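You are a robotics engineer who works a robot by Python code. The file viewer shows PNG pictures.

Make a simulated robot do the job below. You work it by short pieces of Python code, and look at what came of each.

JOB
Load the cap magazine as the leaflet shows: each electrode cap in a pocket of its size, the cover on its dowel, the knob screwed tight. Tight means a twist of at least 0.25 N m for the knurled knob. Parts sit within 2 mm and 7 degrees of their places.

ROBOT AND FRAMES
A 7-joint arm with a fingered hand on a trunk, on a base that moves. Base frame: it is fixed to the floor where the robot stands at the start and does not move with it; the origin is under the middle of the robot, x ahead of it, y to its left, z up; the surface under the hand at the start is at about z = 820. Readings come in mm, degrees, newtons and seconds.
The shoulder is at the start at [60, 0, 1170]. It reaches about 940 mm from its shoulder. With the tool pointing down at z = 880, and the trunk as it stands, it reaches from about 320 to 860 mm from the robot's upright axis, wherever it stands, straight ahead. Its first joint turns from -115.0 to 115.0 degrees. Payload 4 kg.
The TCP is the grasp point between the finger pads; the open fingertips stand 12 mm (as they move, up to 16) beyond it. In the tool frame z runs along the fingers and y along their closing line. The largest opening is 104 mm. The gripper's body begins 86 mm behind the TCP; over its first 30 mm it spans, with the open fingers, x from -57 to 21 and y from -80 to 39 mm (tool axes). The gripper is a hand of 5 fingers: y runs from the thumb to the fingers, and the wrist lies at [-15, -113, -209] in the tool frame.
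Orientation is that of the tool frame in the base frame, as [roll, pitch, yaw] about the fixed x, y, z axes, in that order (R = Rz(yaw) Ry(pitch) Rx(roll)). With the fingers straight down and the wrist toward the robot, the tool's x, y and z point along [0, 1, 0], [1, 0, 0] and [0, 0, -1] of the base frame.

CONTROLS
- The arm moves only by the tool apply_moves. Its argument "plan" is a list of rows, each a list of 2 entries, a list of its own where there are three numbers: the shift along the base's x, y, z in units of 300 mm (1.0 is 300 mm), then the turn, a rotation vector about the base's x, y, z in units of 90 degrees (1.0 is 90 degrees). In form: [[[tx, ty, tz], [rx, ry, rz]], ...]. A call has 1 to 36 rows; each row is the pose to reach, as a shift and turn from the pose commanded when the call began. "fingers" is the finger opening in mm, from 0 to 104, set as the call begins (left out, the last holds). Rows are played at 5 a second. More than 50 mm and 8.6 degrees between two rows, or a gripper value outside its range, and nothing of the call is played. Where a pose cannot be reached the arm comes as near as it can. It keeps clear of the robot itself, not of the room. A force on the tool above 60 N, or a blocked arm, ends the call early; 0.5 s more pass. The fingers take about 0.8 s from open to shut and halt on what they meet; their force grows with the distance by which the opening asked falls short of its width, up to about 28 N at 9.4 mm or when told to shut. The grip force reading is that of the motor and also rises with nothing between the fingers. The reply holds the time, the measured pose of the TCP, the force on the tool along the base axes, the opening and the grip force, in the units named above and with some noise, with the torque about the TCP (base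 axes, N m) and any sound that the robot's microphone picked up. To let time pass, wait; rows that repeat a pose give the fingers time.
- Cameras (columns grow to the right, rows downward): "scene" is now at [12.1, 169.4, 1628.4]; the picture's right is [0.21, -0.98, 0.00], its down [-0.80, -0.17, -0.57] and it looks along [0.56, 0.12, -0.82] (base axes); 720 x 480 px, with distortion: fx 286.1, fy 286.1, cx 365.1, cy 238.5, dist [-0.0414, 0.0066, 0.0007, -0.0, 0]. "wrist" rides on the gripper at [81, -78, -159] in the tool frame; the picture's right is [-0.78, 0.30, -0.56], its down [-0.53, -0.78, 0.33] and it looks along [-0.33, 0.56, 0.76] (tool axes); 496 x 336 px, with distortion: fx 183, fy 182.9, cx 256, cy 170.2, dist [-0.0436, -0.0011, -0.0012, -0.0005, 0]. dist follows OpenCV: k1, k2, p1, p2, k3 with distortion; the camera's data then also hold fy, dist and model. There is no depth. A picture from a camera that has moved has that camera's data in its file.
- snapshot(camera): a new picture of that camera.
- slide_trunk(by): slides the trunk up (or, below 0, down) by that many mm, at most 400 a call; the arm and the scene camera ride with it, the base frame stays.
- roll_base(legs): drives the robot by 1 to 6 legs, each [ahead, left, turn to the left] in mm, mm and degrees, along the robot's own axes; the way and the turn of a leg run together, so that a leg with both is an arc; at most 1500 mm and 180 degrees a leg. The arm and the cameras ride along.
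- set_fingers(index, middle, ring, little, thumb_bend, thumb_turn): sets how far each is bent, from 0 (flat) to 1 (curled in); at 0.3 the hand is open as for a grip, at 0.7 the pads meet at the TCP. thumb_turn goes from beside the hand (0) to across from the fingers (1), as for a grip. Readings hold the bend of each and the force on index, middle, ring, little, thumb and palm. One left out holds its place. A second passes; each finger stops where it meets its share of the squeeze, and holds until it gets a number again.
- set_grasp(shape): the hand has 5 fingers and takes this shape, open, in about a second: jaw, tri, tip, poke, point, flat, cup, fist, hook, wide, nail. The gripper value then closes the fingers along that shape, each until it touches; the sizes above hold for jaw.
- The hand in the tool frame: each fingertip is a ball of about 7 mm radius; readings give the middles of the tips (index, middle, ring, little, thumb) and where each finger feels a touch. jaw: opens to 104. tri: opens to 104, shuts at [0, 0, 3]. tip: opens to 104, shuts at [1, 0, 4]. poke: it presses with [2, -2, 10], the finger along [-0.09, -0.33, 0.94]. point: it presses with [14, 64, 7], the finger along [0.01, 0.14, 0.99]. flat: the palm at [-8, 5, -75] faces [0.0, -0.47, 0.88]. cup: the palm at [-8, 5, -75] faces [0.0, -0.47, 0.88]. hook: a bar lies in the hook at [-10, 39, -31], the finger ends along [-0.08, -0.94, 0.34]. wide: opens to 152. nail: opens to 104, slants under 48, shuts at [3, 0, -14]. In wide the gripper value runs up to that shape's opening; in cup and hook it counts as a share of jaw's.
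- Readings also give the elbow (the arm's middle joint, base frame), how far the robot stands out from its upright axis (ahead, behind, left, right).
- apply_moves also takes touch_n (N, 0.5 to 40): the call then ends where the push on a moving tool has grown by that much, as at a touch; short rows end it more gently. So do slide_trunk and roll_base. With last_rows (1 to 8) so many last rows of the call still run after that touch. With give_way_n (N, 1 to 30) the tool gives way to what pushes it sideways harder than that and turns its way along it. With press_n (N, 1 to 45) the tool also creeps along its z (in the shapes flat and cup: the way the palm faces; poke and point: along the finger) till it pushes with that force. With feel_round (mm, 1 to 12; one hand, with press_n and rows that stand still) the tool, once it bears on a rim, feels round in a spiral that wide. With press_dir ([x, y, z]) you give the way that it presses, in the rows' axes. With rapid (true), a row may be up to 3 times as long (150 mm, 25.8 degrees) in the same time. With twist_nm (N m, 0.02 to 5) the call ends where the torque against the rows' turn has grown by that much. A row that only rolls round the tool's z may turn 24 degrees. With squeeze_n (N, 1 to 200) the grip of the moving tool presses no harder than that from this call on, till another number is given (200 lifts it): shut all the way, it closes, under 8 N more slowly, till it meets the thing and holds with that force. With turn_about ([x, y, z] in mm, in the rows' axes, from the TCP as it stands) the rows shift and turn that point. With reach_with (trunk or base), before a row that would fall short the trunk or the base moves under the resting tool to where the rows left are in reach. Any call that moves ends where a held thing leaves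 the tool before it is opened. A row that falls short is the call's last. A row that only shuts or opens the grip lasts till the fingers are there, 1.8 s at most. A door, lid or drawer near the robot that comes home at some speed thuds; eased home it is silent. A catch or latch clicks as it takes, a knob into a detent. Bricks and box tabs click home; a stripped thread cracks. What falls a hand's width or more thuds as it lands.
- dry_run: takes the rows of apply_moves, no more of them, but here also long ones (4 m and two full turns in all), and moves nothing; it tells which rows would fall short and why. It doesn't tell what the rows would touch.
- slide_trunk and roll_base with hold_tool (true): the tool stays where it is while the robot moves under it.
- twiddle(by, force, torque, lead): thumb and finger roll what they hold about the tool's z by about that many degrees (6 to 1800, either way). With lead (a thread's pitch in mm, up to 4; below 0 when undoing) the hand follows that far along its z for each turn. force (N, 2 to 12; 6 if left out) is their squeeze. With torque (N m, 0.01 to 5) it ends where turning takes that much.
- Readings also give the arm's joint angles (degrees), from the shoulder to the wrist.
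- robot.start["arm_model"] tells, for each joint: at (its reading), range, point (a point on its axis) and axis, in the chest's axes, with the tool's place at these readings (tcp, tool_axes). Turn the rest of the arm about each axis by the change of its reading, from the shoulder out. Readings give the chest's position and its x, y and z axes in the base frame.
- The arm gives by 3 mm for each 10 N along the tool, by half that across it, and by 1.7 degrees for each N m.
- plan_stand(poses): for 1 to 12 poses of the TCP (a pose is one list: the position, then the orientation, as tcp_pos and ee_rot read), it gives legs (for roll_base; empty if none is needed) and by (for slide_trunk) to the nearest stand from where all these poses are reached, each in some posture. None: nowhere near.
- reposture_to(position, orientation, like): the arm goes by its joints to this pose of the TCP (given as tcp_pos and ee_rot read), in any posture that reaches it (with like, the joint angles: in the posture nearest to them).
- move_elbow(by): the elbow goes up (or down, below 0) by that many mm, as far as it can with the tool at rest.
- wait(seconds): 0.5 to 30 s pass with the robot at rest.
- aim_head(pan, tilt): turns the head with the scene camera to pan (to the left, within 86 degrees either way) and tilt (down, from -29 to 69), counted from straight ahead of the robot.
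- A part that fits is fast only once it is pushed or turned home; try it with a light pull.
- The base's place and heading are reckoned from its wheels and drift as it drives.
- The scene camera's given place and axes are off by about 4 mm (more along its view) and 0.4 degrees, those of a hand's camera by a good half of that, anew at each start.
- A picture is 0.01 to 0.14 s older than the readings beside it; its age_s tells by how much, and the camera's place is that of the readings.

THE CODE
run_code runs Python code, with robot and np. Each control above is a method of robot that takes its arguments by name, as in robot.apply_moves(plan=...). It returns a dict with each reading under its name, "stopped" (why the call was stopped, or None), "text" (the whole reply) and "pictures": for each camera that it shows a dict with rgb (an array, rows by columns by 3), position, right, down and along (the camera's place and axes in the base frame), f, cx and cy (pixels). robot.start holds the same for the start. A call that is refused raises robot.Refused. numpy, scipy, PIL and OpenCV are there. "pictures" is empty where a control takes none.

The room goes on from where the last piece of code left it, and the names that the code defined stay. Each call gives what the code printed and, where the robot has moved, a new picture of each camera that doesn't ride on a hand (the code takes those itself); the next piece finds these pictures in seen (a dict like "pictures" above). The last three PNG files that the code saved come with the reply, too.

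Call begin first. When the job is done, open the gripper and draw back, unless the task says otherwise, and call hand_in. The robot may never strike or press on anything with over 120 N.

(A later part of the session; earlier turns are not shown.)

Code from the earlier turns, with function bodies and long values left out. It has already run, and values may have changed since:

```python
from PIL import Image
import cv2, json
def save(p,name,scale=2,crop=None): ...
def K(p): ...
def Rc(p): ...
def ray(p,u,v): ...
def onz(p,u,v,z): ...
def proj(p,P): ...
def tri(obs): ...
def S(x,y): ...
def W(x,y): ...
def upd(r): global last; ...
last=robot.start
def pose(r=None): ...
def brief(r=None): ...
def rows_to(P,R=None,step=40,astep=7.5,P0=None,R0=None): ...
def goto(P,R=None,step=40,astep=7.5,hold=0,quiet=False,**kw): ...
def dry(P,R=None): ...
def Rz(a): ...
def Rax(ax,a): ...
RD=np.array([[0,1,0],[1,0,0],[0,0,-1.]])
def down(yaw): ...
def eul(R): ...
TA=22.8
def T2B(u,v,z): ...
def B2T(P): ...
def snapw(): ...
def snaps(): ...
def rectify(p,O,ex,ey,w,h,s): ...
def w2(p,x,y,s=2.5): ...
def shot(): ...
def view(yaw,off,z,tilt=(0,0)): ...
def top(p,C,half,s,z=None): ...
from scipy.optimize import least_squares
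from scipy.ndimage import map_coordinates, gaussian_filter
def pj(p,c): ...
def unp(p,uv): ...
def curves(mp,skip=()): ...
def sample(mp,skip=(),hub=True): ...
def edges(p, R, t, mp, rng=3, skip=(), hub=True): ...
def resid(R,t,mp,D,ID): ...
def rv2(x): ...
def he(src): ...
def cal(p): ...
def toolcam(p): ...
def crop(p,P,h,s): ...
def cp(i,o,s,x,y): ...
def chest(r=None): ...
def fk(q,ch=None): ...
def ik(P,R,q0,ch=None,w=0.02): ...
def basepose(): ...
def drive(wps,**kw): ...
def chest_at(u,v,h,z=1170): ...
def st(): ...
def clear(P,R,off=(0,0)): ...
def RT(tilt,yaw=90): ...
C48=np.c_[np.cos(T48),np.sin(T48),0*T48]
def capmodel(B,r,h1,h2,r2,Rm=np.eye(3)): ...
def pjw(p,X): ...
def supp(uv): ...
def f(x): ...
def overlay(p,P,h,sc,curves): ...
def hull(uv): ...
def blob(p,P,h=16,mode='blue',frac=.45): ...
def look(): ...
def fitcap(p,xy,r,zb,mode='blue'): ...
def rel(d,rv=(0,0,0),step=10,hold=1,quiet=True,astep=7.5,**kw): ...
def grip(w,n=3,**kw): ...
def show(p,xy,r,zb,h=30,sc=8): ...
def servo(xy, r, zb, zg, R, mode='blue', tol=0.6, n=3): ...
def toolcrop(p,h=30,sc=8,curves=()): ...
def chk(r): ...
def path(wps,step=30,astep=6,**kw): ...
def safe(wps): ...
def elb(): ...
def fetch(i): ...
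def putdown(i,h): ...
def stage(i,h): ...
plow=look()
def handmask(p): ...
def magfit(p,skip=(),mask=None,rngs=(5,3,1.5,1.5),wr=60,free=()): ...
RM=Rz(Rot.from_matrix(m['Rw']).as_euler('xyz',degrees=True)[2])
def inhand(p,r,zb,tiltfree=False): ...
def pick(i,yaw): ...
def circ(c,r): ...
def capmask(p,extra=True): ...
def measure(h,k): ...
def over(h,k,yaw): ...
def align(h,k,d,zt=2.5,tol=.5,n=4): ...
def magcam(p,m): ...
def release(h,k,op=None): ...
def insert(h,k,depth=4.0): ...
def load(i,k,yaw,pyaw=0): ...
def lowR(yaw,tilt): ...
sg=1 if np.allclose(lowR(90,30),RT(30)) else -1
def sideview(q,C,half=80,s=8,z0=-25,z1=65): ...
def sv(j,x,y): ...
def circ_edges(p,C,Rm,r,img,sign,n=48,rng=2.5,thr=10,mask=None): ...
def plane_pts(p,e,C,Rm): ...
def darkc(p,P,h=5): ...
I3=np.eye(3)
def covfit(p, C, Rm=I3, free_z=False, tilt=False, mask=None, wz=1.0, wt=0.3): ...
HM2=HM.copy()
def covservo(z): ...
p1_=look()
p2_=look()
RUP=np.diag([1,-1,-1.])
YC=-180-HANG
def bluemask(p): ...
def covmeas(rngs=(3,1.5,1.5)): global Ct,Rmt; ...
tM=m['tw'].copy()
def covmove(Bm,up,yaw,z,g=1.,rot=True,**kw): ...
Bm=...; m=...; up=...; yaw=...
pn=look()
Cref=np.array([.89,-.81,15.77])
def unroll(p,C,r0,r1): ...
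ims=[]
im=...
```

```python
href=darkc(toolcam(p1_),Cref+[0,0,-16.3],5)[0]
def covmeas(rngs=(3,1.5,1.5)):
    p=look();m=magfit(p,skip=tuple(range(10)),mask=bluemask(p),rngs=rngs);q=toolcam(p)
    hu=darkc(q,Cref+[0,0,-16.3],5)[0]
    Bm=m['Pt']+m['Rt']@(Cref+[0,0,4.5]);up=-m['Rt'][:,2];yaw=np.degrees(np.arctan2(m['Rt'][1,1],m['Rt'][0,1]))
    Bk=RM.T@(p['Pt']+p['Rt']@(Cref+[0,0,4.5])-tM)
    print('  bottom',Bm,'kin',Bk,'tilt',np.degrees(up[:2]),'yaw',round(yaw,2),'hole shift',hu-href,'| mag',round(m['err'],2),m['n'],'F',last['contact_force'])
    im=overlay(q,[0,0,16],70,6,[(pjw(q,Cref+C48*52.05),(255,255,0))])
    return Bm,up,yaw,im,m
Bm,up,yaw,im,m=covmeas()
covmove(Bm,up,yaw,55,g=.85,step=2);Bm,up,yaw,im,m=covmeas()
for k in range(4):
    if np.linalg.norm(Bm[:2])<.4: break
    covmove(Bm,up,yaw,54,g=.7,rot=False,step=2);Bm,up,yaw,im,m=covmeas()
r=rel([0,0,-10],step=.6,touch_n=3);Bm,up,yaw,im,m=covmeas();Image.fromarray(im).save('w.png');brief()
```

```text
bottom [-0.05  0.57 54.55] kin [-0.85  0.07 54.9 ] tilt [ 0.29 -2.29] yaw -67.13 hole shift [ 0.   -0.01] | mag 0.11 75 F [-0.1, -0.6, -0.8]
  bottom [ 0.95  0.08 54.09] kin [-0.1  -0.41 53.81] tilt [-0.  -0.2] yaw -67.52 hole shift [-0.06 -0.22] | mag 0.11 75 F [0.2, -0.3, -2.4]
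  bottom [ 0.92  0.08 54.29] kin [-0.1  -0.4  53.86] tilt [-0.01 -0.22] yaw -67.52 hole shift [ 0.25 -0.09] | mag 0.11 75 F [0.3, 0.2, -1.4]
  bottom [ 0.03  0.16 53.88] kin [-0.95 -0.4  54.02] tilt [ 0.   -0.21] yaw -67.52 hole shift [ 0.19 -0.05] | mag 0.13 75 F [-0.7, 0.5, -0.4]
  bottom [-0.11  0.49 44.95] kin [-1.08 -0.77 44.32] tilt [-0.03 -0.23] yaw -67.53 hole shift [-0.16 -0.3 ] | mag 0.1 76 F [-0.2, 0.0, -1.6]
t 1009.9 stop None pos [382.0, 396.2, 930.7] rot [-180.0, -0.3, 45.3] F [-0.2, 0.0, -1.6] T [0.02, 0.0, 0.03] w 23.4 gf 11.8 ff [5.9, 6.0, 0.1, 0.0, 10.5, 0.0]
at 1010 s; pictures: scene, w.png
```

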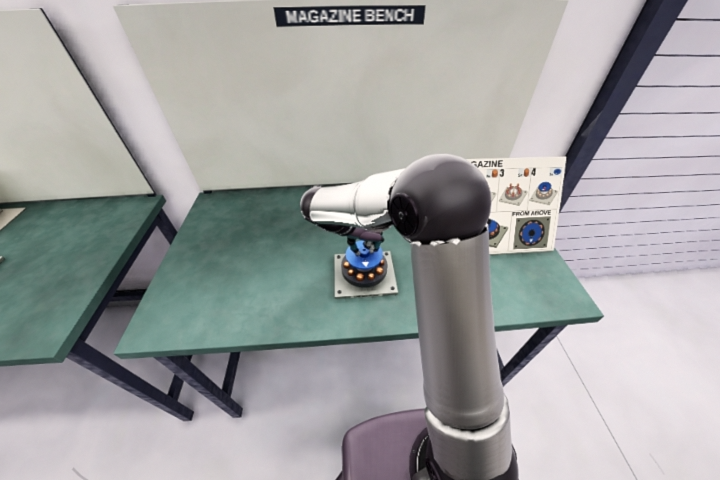

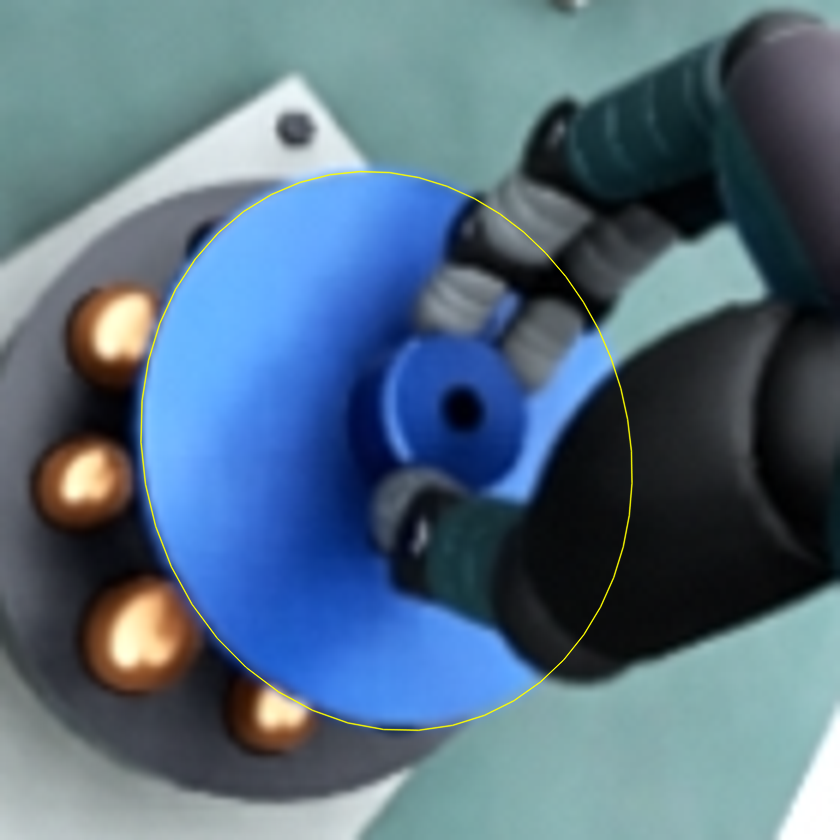

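```python
r=rel([0,0,-16],rv=[0,0,.3],step=.8,touch_n=4);Bm,up,yaw,im,m=covmeas();Image.fromarray(im).save('w.png');brief()
ss=[snaps() for k in range(6)];q=dict(ss[0]);q['rgb']=np.mean([s_['rgb'] for s_ in ss],0).astype('u1')
Image.fromarray(top(q,tM,80,6,tM[2]+Bm[2]+4.5)).save('w1.png')
```

```text
bottom [-0.45  0.74 28.35] kin [-0.71  0.3  28.71] tilt [-0.14 -0.21] yaw -67.07 hole shift [0.57 2.42] | mag 0.13 77 F [1.8, -0.4, -1.7]
t 1014.9 stop None pos [381.6, 396.8, 914.8] rot [180.0, -0.3, 45.8] F [1.8, -0.4, -1.7] T [0.03, -0.02, 0.0] w 23.3 gf 11.9 ff [5.9, 6.6, 0.0, 0.0, 10.7, 0.0]
at 1015 s; pictures: scene, w.png, w1.png
```

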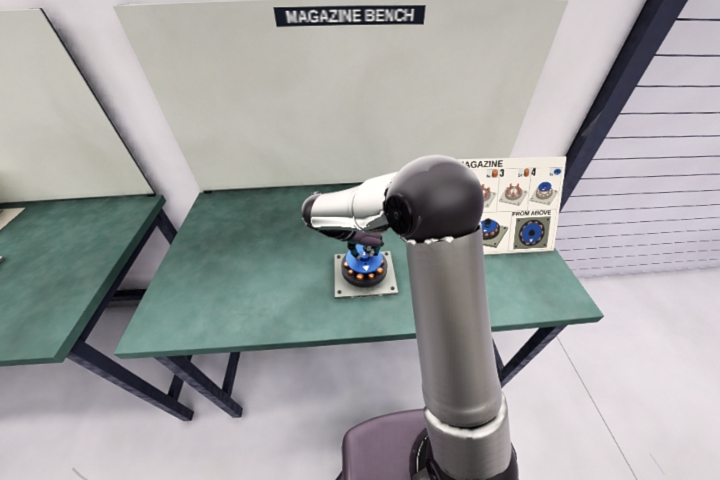

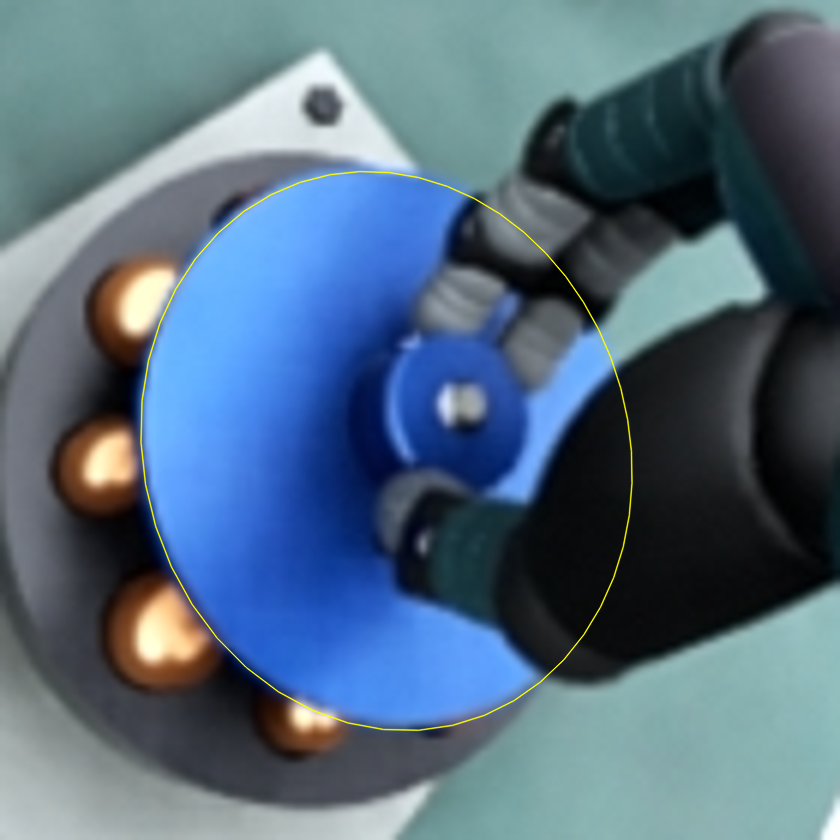

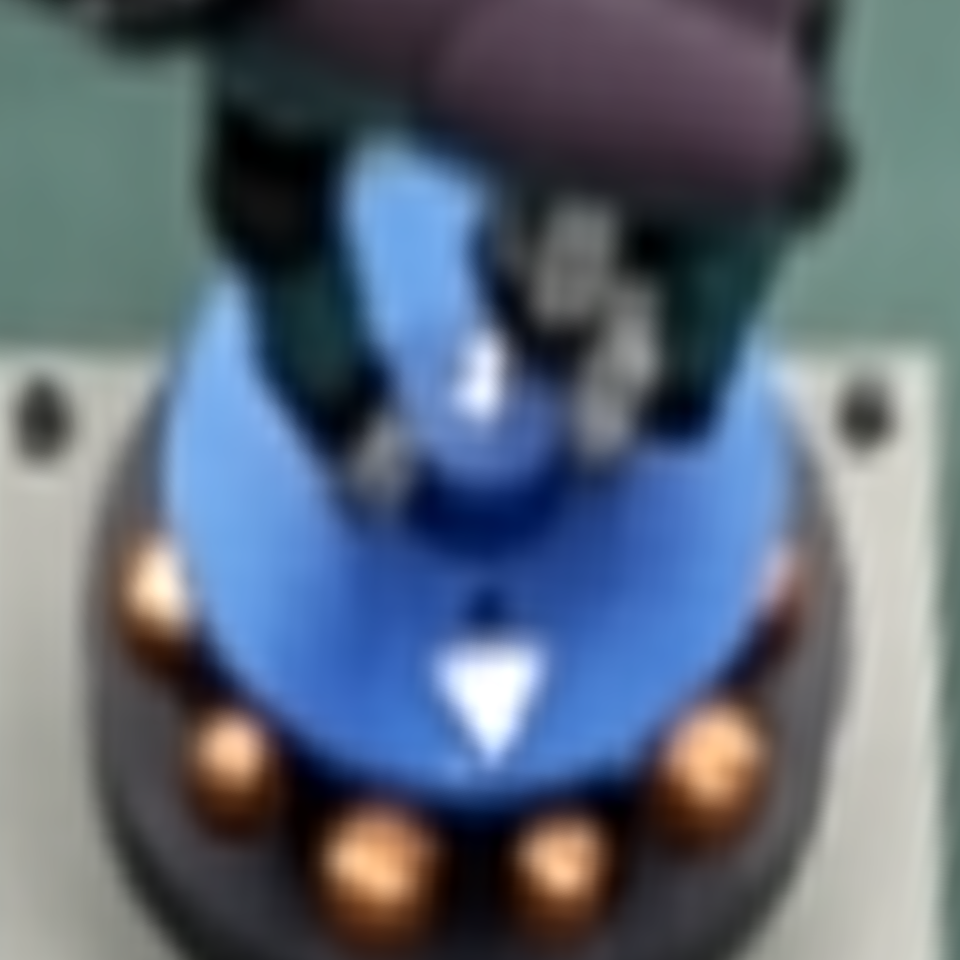

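```python
def arrow(z):
    ss=[snaps() for k in range(6)];q=dict(ss[0]);q['rgb']=np.mean([s_['rgb'] for s_ in ss],0).astype('u1');img=q['rgb'].astype(float)
    C=np.r_[tM[:2],tM[2]+z+4.5]
    for rng in(2,1.2):
        e,N=circ_edges(q,C,I3,52.05,img[...,2]-img[...,0]*.8,-1,120,rng=rng,thr=25);X=plane_pts(q,e,C,I3)
        s=least_squares(lambda x:np.hypot(X[:,0]-x[0],X[:,1]-x[1])-52.05,[0,0],loss='cauchy',f_scale=.7);C=C+[*s.x,0]
    im=top(q,C,60,4).astype(float);w=np.clip(im[...,0]-110,0,None);yy,xx=np.mgrid[:480,:480]/4-60;w*=(yy>26)&(yy<49)&(abs(xx)<14)
    a=np.degrees(np.arctan2((w*xx).sum(),(w*yy).sum()))
    bo=[]
    for sx in(1,-1):
        P=tM+RM@np.array([-68,78*sx,-33.]);u=darkc(q,P,3.5)[0];bo.append(B2T(onz(q,*u,P[2])))
    db=bo[0]-bo[1];b=np.degrees(np.arctan2(-db[0],db[1]));print('arrow',round(a,2),'plate',round(b,2),'rel',round(a-b,2),B2T(C-tM),bo[0]-B2T(tM),bo[1]-B2T(tM));return a-b
ar=arrow(Bm[2])
rel([0,0,0],rv=[0,0,-ar*.8],turn_about=list(pose()[1]@np.r_[Cref[:2],0]),hold=2);Bm,up,yaw,im,m=covmeas();ar=arrow(Bm[2])
r=rel([0,0,-14],step=.6,touch_n=4);Bm,up,yaw,im,m=covmeas();Image.fromarray(im).save('w.png');brief()
```

```text
arrow 4.48 plate 0.28 rel 4.2 [-0.56  0.81 32.85] [-64.07  75.82 -33.  ] [-63.32 -75.67 -33.  ]
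  bottom [-0.2   0.64 28.17] kin [-1.17  0.14 28.69] tilt [ 0.07 -0.08] yaw -70.36 hole shift [0.32 2.86] | mag 0.1 77 F [0.9, -0.3, 0.2]
arrow -0.25 plate 0.23 rel -0.48 [-0.63  0.75 32.67] [-64.01  75.74 -33.  ] [-63.4  -75.69 -33.  ]
t 1021.7 stop stopped in row 25: the force on the tool changed by as much as was asked; the commanded pose now lies on the row's line, as far along as the tool got pos [382.3, 397.5, 903.4] rot [179.9, -0.2, 42.5] F [0.4, 1.5, 0.6] T [0.0, -0.03, -0.02] w 23.2 gf 12.2 ff [6.1, 6.8, 0.1, 0.1, 11.4, 0.0]
  bottom [-0.07  0.36 16.25] kin [-0.45 -0.08 17.07] tilt [-0.11 -0.08] yaw -70.32 hole shift [0.42 3.12] | mag 0.11 77 F [1.0, 1.0, 1.1]
t 1022.3 stop None pos [382.3, 397.5, 903.4] rot [179.9, -0.2, 42.5] F [1.0, 1.0, 1.1] T [0.01, -0.04, 0.0] w 23.2 gf 12.3 ff [6.2, 6.8, 0.1, 0.1, 11.3, 0.0]
at 1022 s; pictures: scene, w.png
```

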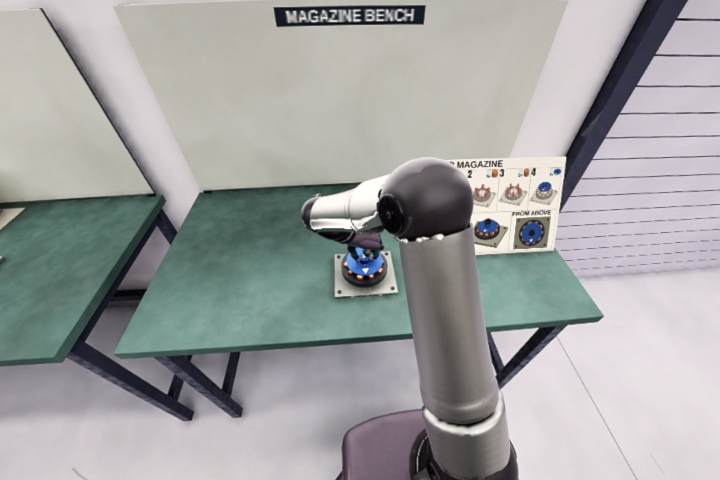

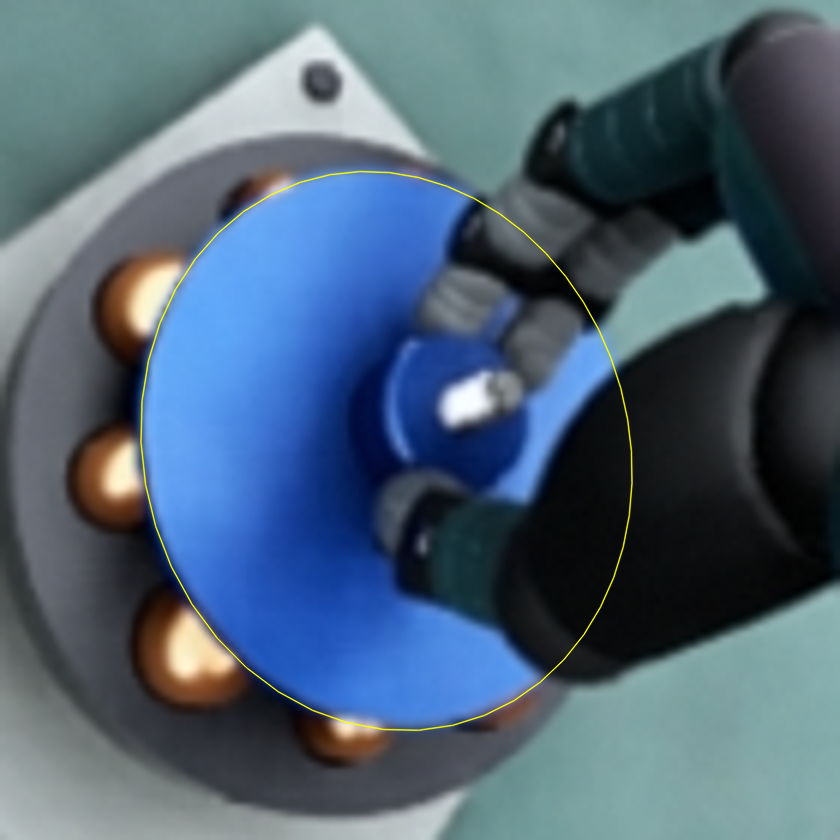

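```python
r=rel([0,0,-4],step=.4,touch_n=6);Bm,up,yaw,im,m=covmeas()
rel([0,0,.7],step=.5)
grip(42,n=4);chk(rel([0,0,55],step=6))
path([(tM+T2B(0,-50,100),down(TA))],step=20);pa=look();ma=magfit(pa,skip=tuple(range(10)),mask=bluemask(pa));qa=magcam(pa,ma)
path([(tM+T2B(35,35,100),lowR(60,sg*62))]);pb_=look();mb=magfit(pb_,skip=tuple(range(10)),mask=bluemask(pb_),rngs=(2,1.5,1.5));qb=magcam(pb_,mb)
im,fw,bw=sideview(qb,[0,0,0],z0=-45,z1=55)
for c in(circ([0,0,20.3],52),circ([0,0,36.5],14),circ([-23,0,25.6],2.5)): cv2.polylines(im,[fw(c).astype('i4')],True,(255,255,0),1)
Image.fromarray(im).save('w.png')
Image.fromarray(rectify(qa,np.array([80,80,20.3]),np.array([0,-1.,0]),np.array([-1.,0,0]),160,160,5)).save('w1.png')
```

```text
t 1025.1 stop stopped in row 11: the force on the tool changed by as much as was asked; the commanded pose now lies on the row's line, as far along as the tool got pos [382.7, 397.6, 903.2] rot [179.9, -0.1, 42.5] F [0.2, 0.4, 1.2] T [0.0, -0.01, 0.03] w 23.3 gf 12.3 ff [6.4, 7.4, 0.1, 0.0, 11.9, 0.0]
  bottom [ 0.27  0.24 16.07] kin [-0.04 -0.14 16.87] tilt [-0.15 -0.12] yaw -70.33 hole shift [0.82 3.43] | mag 0.1 78 F [0.9, -0.1, 1.2]
at 1038 s; pictures: scene, w.png, w1.png
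```

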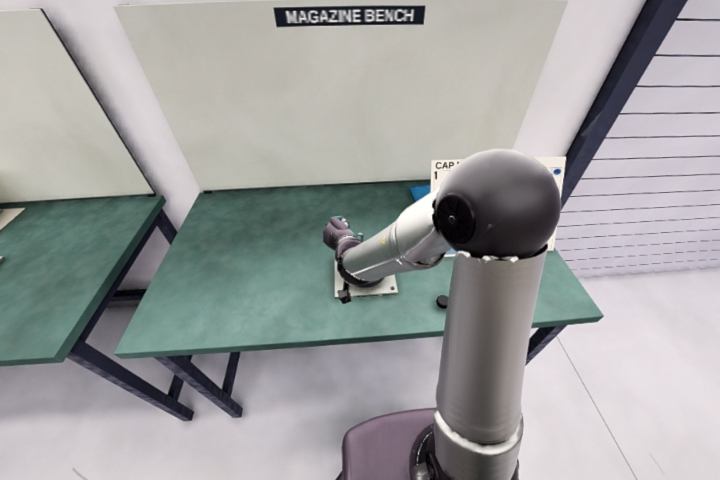

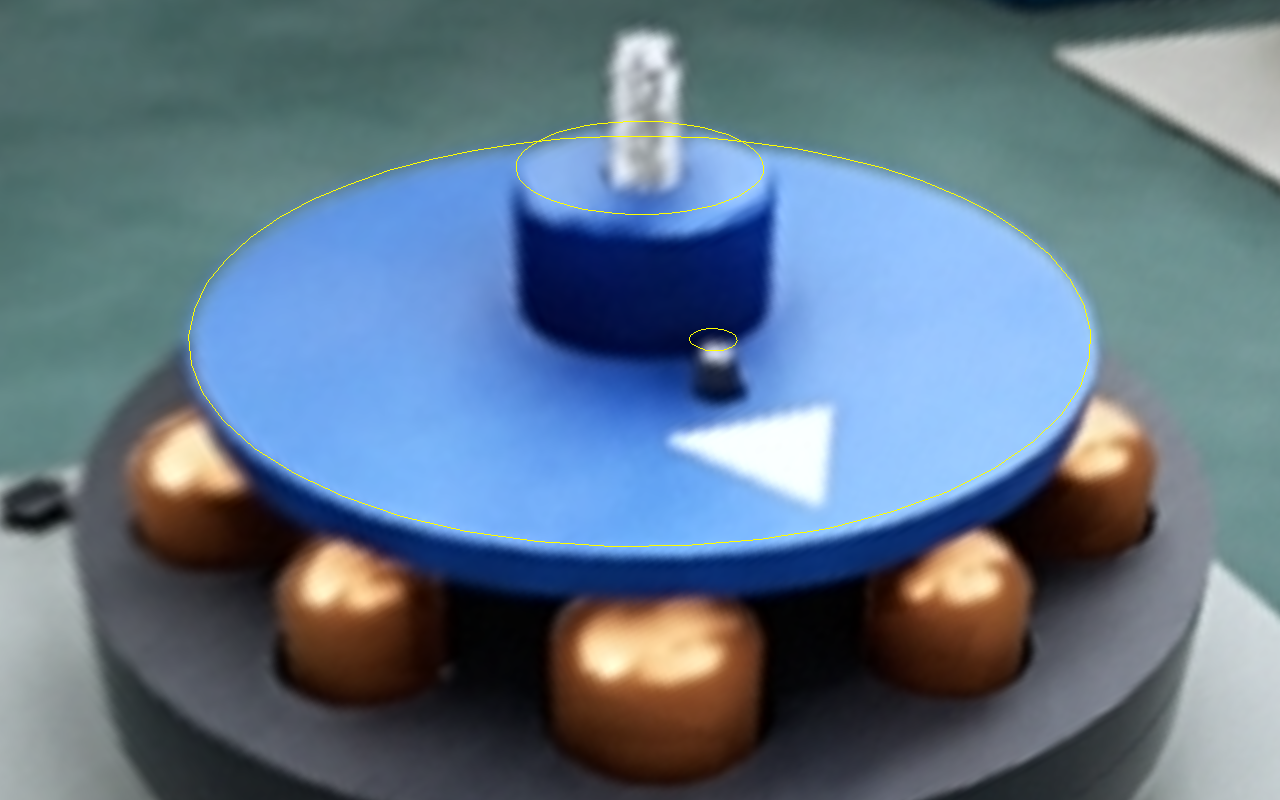

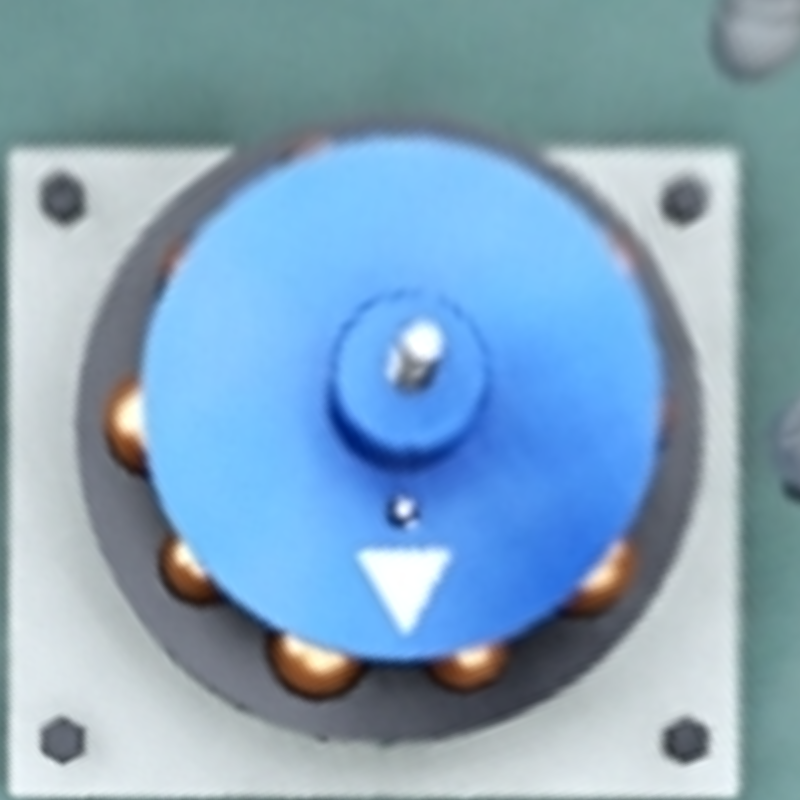

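```python
KC=T2B(382,10,0)
path([(tM+T2B(-30,-30,120),down(TA))]);kv=[]
for yaw,off,z,tilt in[(0,(70,-50),900,0),(0,(45,0),880,0),(35,(45,0),880,0)]:
    R=down(TA+yaw);P=KC-R@np.array([*off,0]);P[2]=z
    path(([(np.r_[P[:2],985],R)] if z>890 else [])+[(P,R)],step=25);st();kv.append(look())
Image.fromarray(np.hstack([top(p,KC,30,8,840) for p in kv])).save('w.png')
im,fw,bw=sideview(plow,T2B(358,33,820),half=35,s=14,z0=-15,z1=35);Image.fromarray(im).save('w1.png');print(B2T(plow['position']))
```

```text
TCP(t) [433.66 -58.63 900.5 ] q [62.6, 24.0, 36.2, 117.2, 24.9, 11.8, -55.3] elbow [  81.49  -15.16 1357.4 ] chestz 1039.4
TCP(t) [382.22 -37.01 881.9 ] q [76.9, 23.3, 49.6, 128.0, 27.9, 4.9, -61.4] elbow [  45.72  -24.64 1359.9 ] chestz 1039.4
TCP(t) [404.96 -26.28 879.5 ] q [78.3, 37.0, 53.7, 114.4, 10.8, 27.3, -78.2] elbow [  57.39  -97.02 1318.3 ] chestz 1039.2
[ 227.83 -307.79  964.5 ]
at 1051 s; pictures: scene, w.png, w1.png
```

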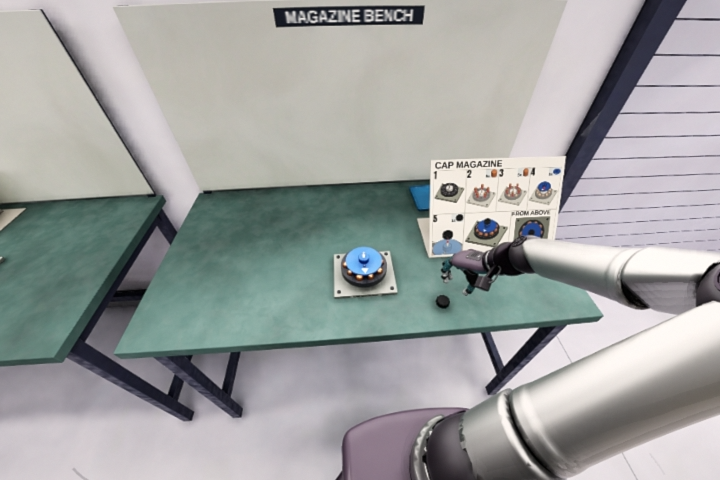

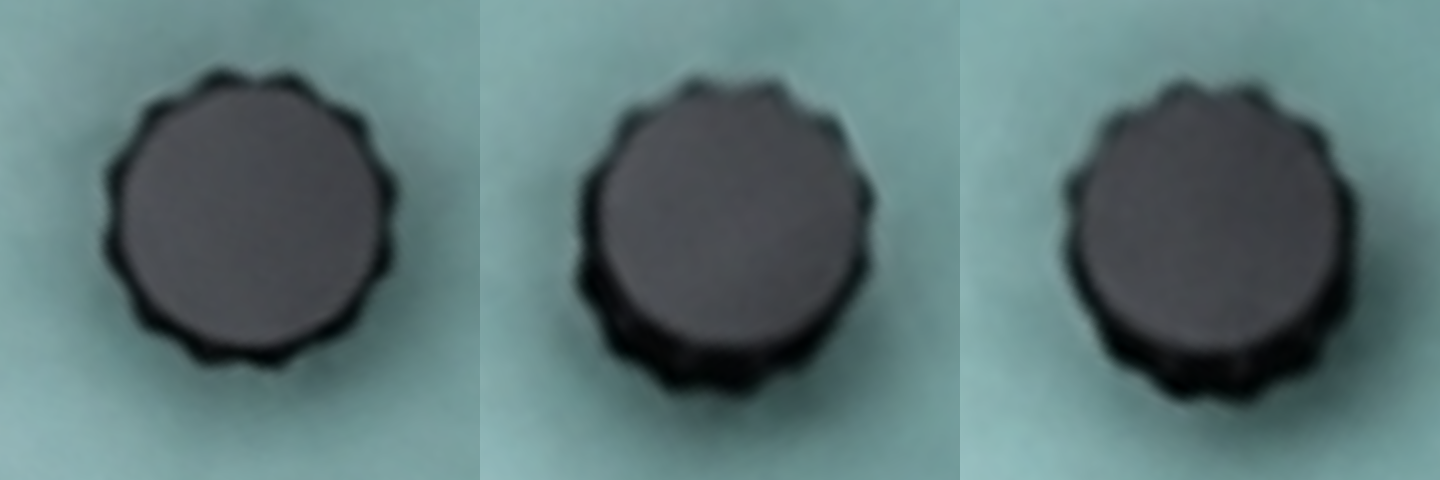

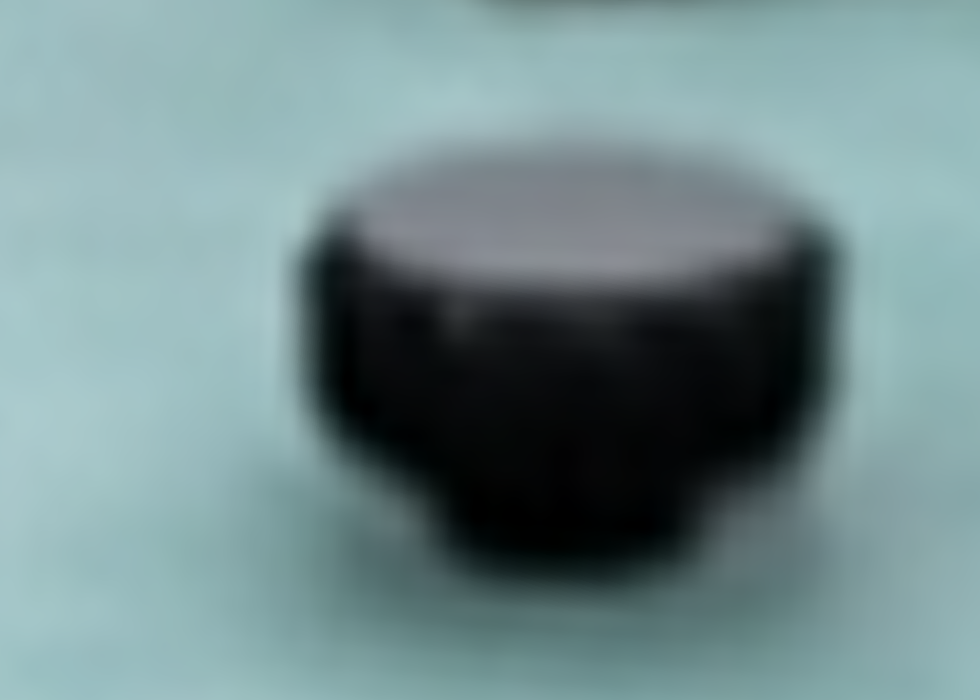

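```python
def knobtop(p,C,Rm=I3,r=16.4,mask=None,half=None):
    img=p['rgb'].astype(float)[...,0]
    for rng in(2.5,1.5,1.2):
        e,N=circ_edges(p,C,Rm,r,img,-1,72,rng=rng,thr=12,mask=mask);X=plane_pts(p,e,C,Rm)
        s=least_squares(lambda x:np.r_[np.hypot(X[:,0]-x[0],X[:,1]-x[1])-x[2],(x[2]-r)*.7],[0,0,r],loss='cauchy',f_scale=.3);C=C+Rm@[*s.x[:2],0]
    return C,s.x[2],np.median(abs(s.fun)),len(e)
obsk=[]
for p in kv:
    C,r_,e,n=knobtop(p,T2B(385,9,841));print(B2T(C),r_,e,n);obsk.append((p,*pjw(p,C[None])[0]))
X,e=tri(obsk);print(B2T(X),e)
path([(T2B(400,10,905),lowR(20,sg*25)),(T2B(410,10,900),lowR(20,sg*55))],step=20);st();pk=look()
im,fw,bw=sideview(pk,np.r_[X[:2],819.5],half=35,s=14,z0=-15,z1=35)
for c in(circ([*X[:2],841],16.4),circ([*X[:2],819.5],10),circ([*X[:2],828],18.5)): cv2.polylines(im,[fw(c).astype('i4')],True,(255,255,0),1)
Image.fromarray(im).save('w1.png');print(B2T(pk['position']))
```

```text
[384.76   8.79 841.  ] 16.04215298911009 0.1502607360461763 71
[384.21   8.96 841.  ] 15.848720427396596 0.13409790183249726 56
[383.52   8.79 841.  ] 15.839520586784742 0.19914076554097626 56
[384.93   8.75 838.61] [array([-0.1,  0.1]), array([-0.2,  0.1]), array([0.4, 0. ])]
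TCP(t) [411.42   9.73 900.3 ] q [23.2, 23.7, 27.5, 140.7, 40.4, -54.2, -89.4] elbow [ 143.72   58.8  1358.  ] chestz 1039.2
[275.72 150.97 928.51]
at 1054 s; pictures: scene, w1.png
```

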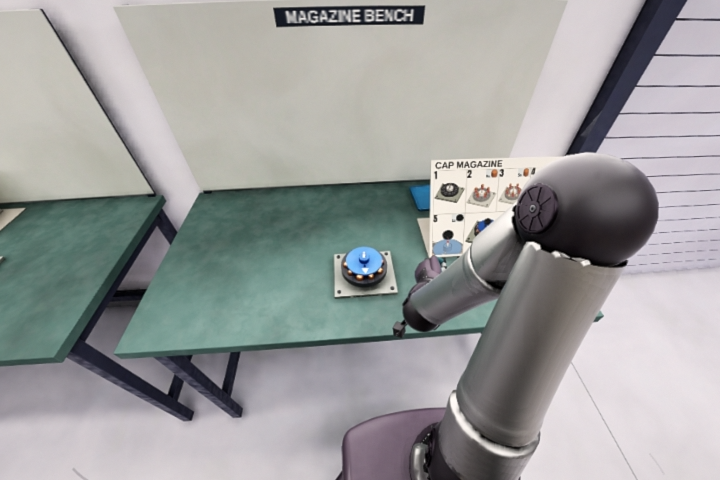

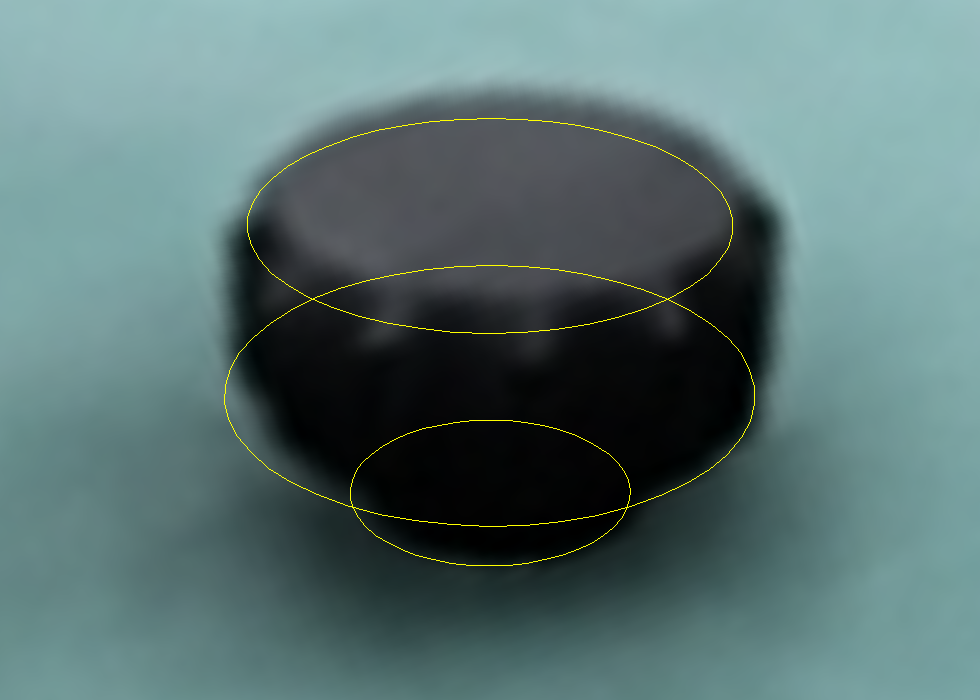

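```python
KC=T2B(384.5,8.6,843.3)
Rk=down(TA+35)
path([(T2B(400,0,930),lowR(20,sg*30)),(T2B(400,-10,940),Rk)],step=20,fingers=56);st()
KP=np.array([.6,0.,0])
path([(np.r_[KC[:2],880]-Rk@KP,Rk)],step=15);path([(np.r_[KC[:2],864]-Rk@KP,Rk)],step=8);st()
def kshow(q,C,Rm=I3,h=35,sc=10):
    return overlay(q,C-Rm[:,2]*8,h,sc,[(pjw(q,C+C48@Rm.T*16),(255,255,0)),(hull(pjw(q,np.vstack([C-Rm[:,2]*z+C48@Rm.T*r for z,r in((0,16),(1.5,18.3),(13,18.3),(24,10))]))),(255,0,0))])
p=look();print(p['Rt'].T@(KC-p['Pt']));Image.fromarray(kshow(p,KC)).save('w.png')
```

```text
TCP(t) [399.98  -9.22 939.2 ] q [90.0, 34.1, 70.8, 114.7, 0.7, 33.6, -63.2] elbow [  14.05  -83.47 1330.1 ] chestz 1039.2
TCP(t) [384.93   7.63 861.8 ] q [83.8, 41.4, 62.1, 121.5, -3.8, 20.6, -65.0] elbow [  37.44 -117.38 1303.9 ] chestz 1039.2
[ 1.79  0.45 19.2 ]
at 1060 s; pictures: scene, w.png
```

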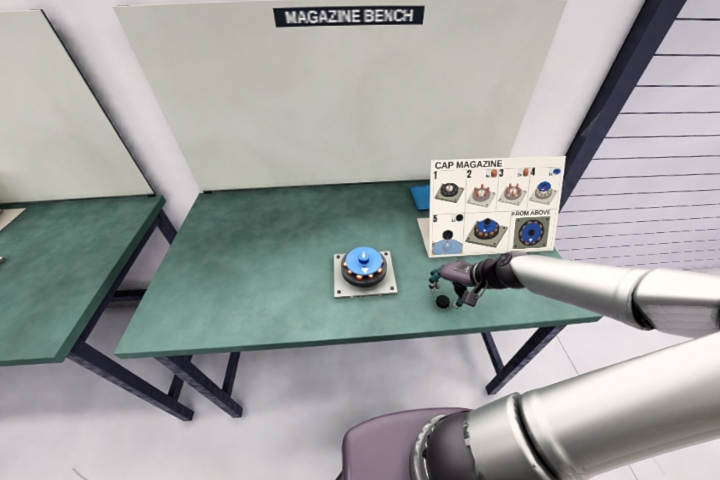

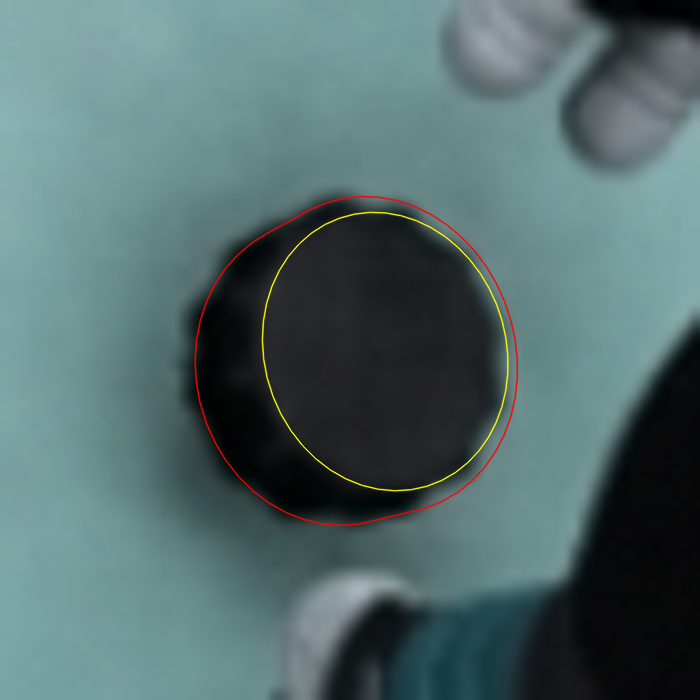

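```python
pk2=p
def darkblob(p,P,h=34):
    u,v=pjw(p,np.array([P]))[0];x0=int(round(u))-h;y0=int(round(v))-h
    c=cv2.resize(np.array(Image.fromarray(p['rgb']).crop((x0,y0,x0+2*h+1,y0+2*h+1))).astype('f4'),None,fx=8,fy=8,interpolation=cv2.INTER_CUBIC);g=c[...,1]
    cx=(u-x0+.5)*8;cy=(v-y0+.5)*8;A=np.linspace(0,2*np.pi,144,endpoint=False);rr=np.arange(0,h*8.)
    X=cx+np.cos(A)[:,None]*rr;Y=cy+np.sin(A)[:,None]*rr;G=map_coordinates(g,[Y,X],order=1,mode='nearest')
    H=hull(pjw(p,kmodel(np.r_[P[:2],0],KM)));out=[]
    for a in range(144):
        dv=np.array([np.cos(A[a]),np.sin(A[a])]);ts=np.arange(2,h,.125);ins=[cv2.pointPolygonTest(H,tuple(np.array([u,v])+dv*t),False)>0 for t in ts];r0=int(ts[np.argmin(ins)]*8)
        lo=max(r0-22,4);hi=min(r0+18,len(rr)-5);dd=G[a,lo+3:hi+3]-G[a,lo-3:hi-3];k=lo+dd.argmax();out.append([X[a,k],Y[a,k]])
    return (np.array(out)+.5)/8-.5+[x0,y0]
KM=np.array([842.5,829.5,18.3,10.,819.3])
def kmodel(C,k): return C+np.vstack([C48*16+[0,0,k[0]],C48*k[2]+[0,0,k[0]-1.5],C48*k[2]+[0,0,k[1]+1],C48*16+[0,0,k[1]],C48*k[3]+[0,0,k[4]]])
KV=kv+[pk,pk2];kb=[supp(darkblob(p,np.r_[KC[:2],835])) for p in KV]
def f(x): return np.r_[np.concatenate([supp(pjw(p,kmodel(np.r_[x[:2]+x[7+2*j:9+2*j],0],x[2:7])))-b for j,(p,b) in enumerate(zip(KV,kb))]),x[7:]*.8,(x[5:7]-[10,819.3])*.5]
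s=least_squares(f,np.r_[KC[:2],KM,np.zeros(10)],loss='cauchy',f_scale=.4);print(B2T(np.r_[s.x[:2],0]),s.x[2:],np.median(abs(s.fun)))
KM=s.x[2:7].copy();KXY=s.x[:2].copy()
Image.fromarray(np.hstack([overlay(p,np.r_[KXY,835],28,7,[(hull(pjw(p,kmodel(np.r_[KXY+s.x[7+2*j:9+2*j],0],KM))),(255,0,0))]) for j,p in enumerate(KV) if j>0])).save('w.png')
```

```text
[383.31   9.2    0.  ] [843.39 829.35  18.39   9.87 820.07   1.26   0.25   0.08   0.08  -0.3   -0.67   0.17  -0.08  -0.22   0.04] 0.16178408352599405
at 1060 s; pictures: w.png
```

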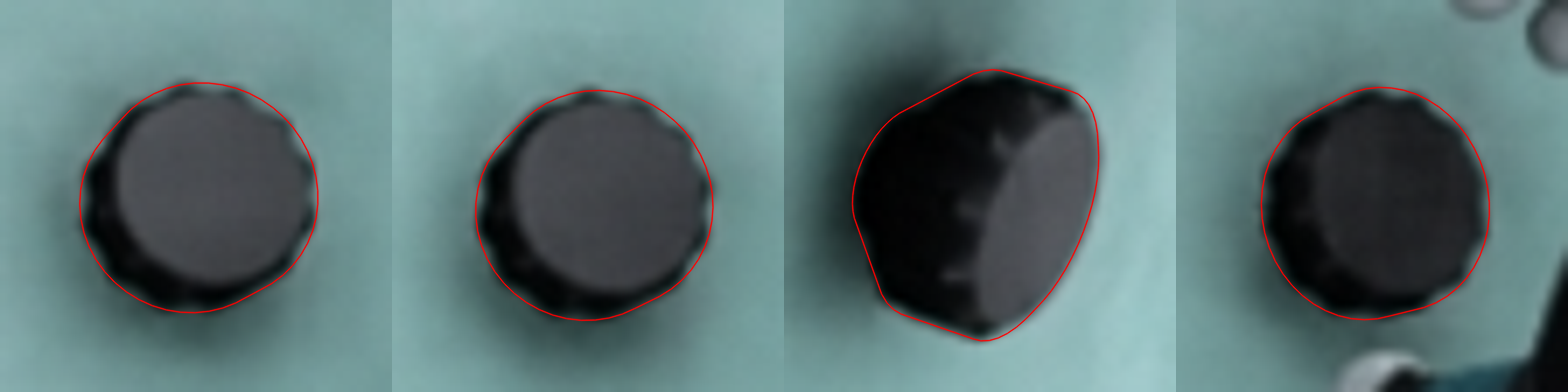

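```python
def kfit(p,xy):
    b=supp(darkblob(p,np.r_[xy,835]));s=least_squares(lambda x:supp(pjw(p,kmodel(np.r_[x,0],KM)))-b,xy,loss='cauchy',f_scale=.3);return s.x,np.median(abs(s.fun))
p=look();c,e=kfit(p,KXY);d=np.r_[c,840.7]-(p['Pt']+p['Rt']@KP);print(Rk.T@d,e);chk(rel(d,step=5,touch_n=3))
for k in range(3):
    p=look();c,e=kfit(p,c);d=np.r_[c,840.7]-(p['Pt']+p['Rt']@KP);print(Rk.T@d,e,B2T(np.r_[c,0]))
    if np.abs(d).max()<.7 or k==2: break
    rel(d*.7)
k0=p;Kt0=p['Rt'].T@(np.r_[c,843.4]-p['Pt']);print('top in tool',Kt0)
r=grip(0,n=4,squeeze_n=10);brief();print(r['touch'],r['fingertips'])
k1=look();chk(rel([0,0,25],step=5));k2=look();brief()
Image.fromarray(np.hstack([kshow(toolcam(p),Kt0,RUP,30,8) for p in(k0,k1,k2)])).save('w.png')
```

```text
[ 2.72 -0.26 21.79] 0.13016799574990046
[ 0.46 -0.34 -0.51] 0.2589991136258618 [382.14   8.62   0.  ]
top in tool [ 1.07 -0.32 -3.21]
t 1065.3 stop None pos [349.5, 155.6, 840.3] rot [179.7, -0.3, 147.8] F [0.4, 0.0, 1.1] T [0.01, -0.02, -0.02] w 29.4 gf 8.3 ff [3.6, 3.6, 0.1, 0.1, 6.8, 0.0]
[[6.8, 17.0, 3.9], [-6.5, 16.2, 3.7], None, None, [0.6, -18.6, 3.3]] [[9.0, 20.8, 3.9], [-9.4, 21.0, 3.7], [-24.7, -7.1, -61.6], [-35.3, -6.9, -68.0], [-0.6, -23.9, 2.7]]
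t 1068.0 stop None pos [350.4, 156.0, 866.3] rot [179.7, -0.3, 147.8] F [-0.8, -0.2, -0.9] T [0.0, 0.03, -0.03] w 29.7 gf 9.4 ff [5.2, 4.3, 0.1, 0.1, 8.9, 0.1]
at 1068 s; pictures: scene, w.png
```

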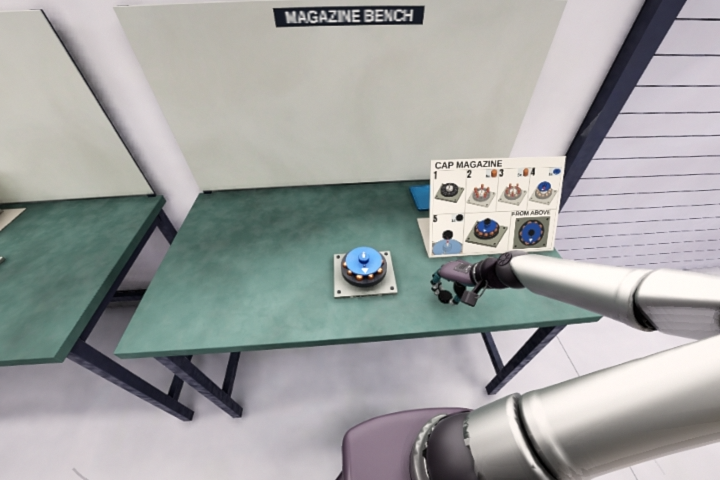

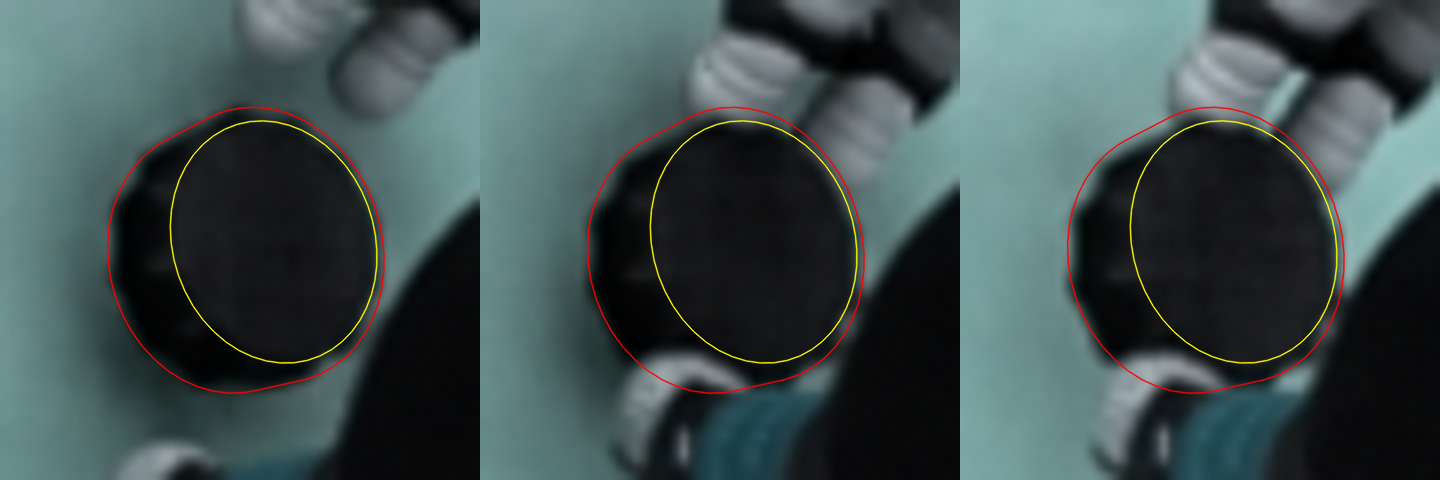

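```python
def kedge(p):
    q=toolcam(p);g=p['rgb'].astype(float)[...,1];u0=pjw(q,np.array([Kt0+[0,0,7]]))[0];A=np.radians(np.arange(0,360,4));D=np.c_[np.cos(A),np.sin(A)];rr=np.arange(12,23,.05)
    Q=u0+rr[None,:,None]*D[:,None];G=map_coordinates(g,[Q[...,1],Q[...,0]],order=3);dd=G[:,20:]-G[:,:-20];k=dd.argmax(1);return A,D,rr[10:-10][k],dd.max(1)
def kshift(p):
    A,D,r0,s0=kedge(k0);_,_,r1,s1=kedge(p);ok=(s0>12)&(s1>12)&~((A>np.radians(55))&(A<np.radians(140)))
    q=toolcam(p);P=Kt0+[0,0,7];J=(pjw(q,P+np.eye(3)[:2])-pjw(q,P[None])).T
    s=least_squares(lambda x:np.r_[(D@(J@x[:2])+x[2]-(r1-r0))[ok],x[2]*2],[0,0,0],loss='cauchy',f_scale=.4);return s.x,np.median(abs(s.fun)),ok.sum()
print(kshift(k1),kshift(k2))
Kt=Kt0+np.r_[kshift(k2)[0][:2],0];KB=Kt+[0,0,24];print(KB)
YK=75;Rq=RM@Rz(YK)@RD
P0=pose()[0];path([(np.r_[P0[:2],975],Rk),(np.r_[tM[:2],975],Rq)],step=20,astep=5);st();brief()
def kmeas(rngs=(3,1.5,1.5)):
    p=look();img=p['rgb'].astype(float);mk=bluemask(p);cv2.circle(mk,(247,205),22,1,-1)
    m=magfit(p,skip=tuple(range(10)),mask=mk,rngs=rngs);mq=magcam(p,m)
    # the cover's rim as a second reference
    e,N=circ_edges(mq,np.array([0,0,20.]),I3,52.05,img[...,2]-img[...,0]*.9,-1,120,rng=2,thr=20,mask=HM2);X=plane_pts(mq,e,np.array([0,0,20.]),I3)
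    s=least_squares(lambda x:np.hypot(X[:,0]-x[0],X[:,1]-x[1])-52.05,[0,0],loss='cauchy',f_scale=.3)
    Bm=m['Pt']+m['Rt']@KB;up=-m['Rt'][:,2];yaw=np.degrees(np.arctan2(m['Rt'][1,1],m['Rt'][0,1]));Bk=RM.T@(p['Pt']+p['Rt']@KB-tM)
    print('  bottom',Bm,'kin',Bk,'cover',s.x,'tilt',np.degrees(up[:2]),'yaw',round(yaw,1),'shift',kshift(p)[0][:2],'| mag',round(m['err'],2),m['n'],'F',last['contact_force'],'T',last['torque'])
    q=toolcam(p);im=overlay(q,[0,0,16],60,7,[(pjw(q,Kt+C48*16),(255,255,0)),(pjw(q,KB+C48*4),(255,255,0)),(pjw(mq,circ([0,0,51.5],4)),(255,0,0)),(pjw(mq,circ([0,0,20],52.05)),(255,0,0))])
    return Bm,up,yaw,im,m
Bm,up,yaw,im,m=kmeas();Image.fromarray(im).save('w.png')
```

```text
(array([-0.15, -1.06, -0.02]), np.float64(0.15275242956365193), np.int64(67)) (array([-0.26, -1.04, -0.06]), np.float64(0.17980783847509038), np.int64(68))
[ 0.82 -1.36 20.79]
TCP(t) [506.23 217.74 974.5 ] q [43.2, 45.5, 65.7, 89.1, -9.5, 51.1, -61.8] elbow [ 198.2   -58.04 1287.1 ] chestz 1039.2
t 1072.4 stop None pos [382.3, 396.9, 974.5] rot [-179.6, -0.1, -172.3] F [-0.1, 0.2, -0.4] T [0.04, 0.03, -0.01] w 28.7 gf 10.2 ff [3.8, 4.6, 0.1, 0.1, 8.6, 0.1]
  bottom [-2.24  0.02 87.5 ] kin [-1.87 -1.92 88.39] cover [-0.67  0.27] tilt [0.02 0.51] yaw 75.0 shift [-0.52 -0.96] | mag 0.13 92 F [0.5, -0.3, -1.0] T [-0.02, -0.01, 0.02]
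at 1073 s; pictures: scene, w.png
```

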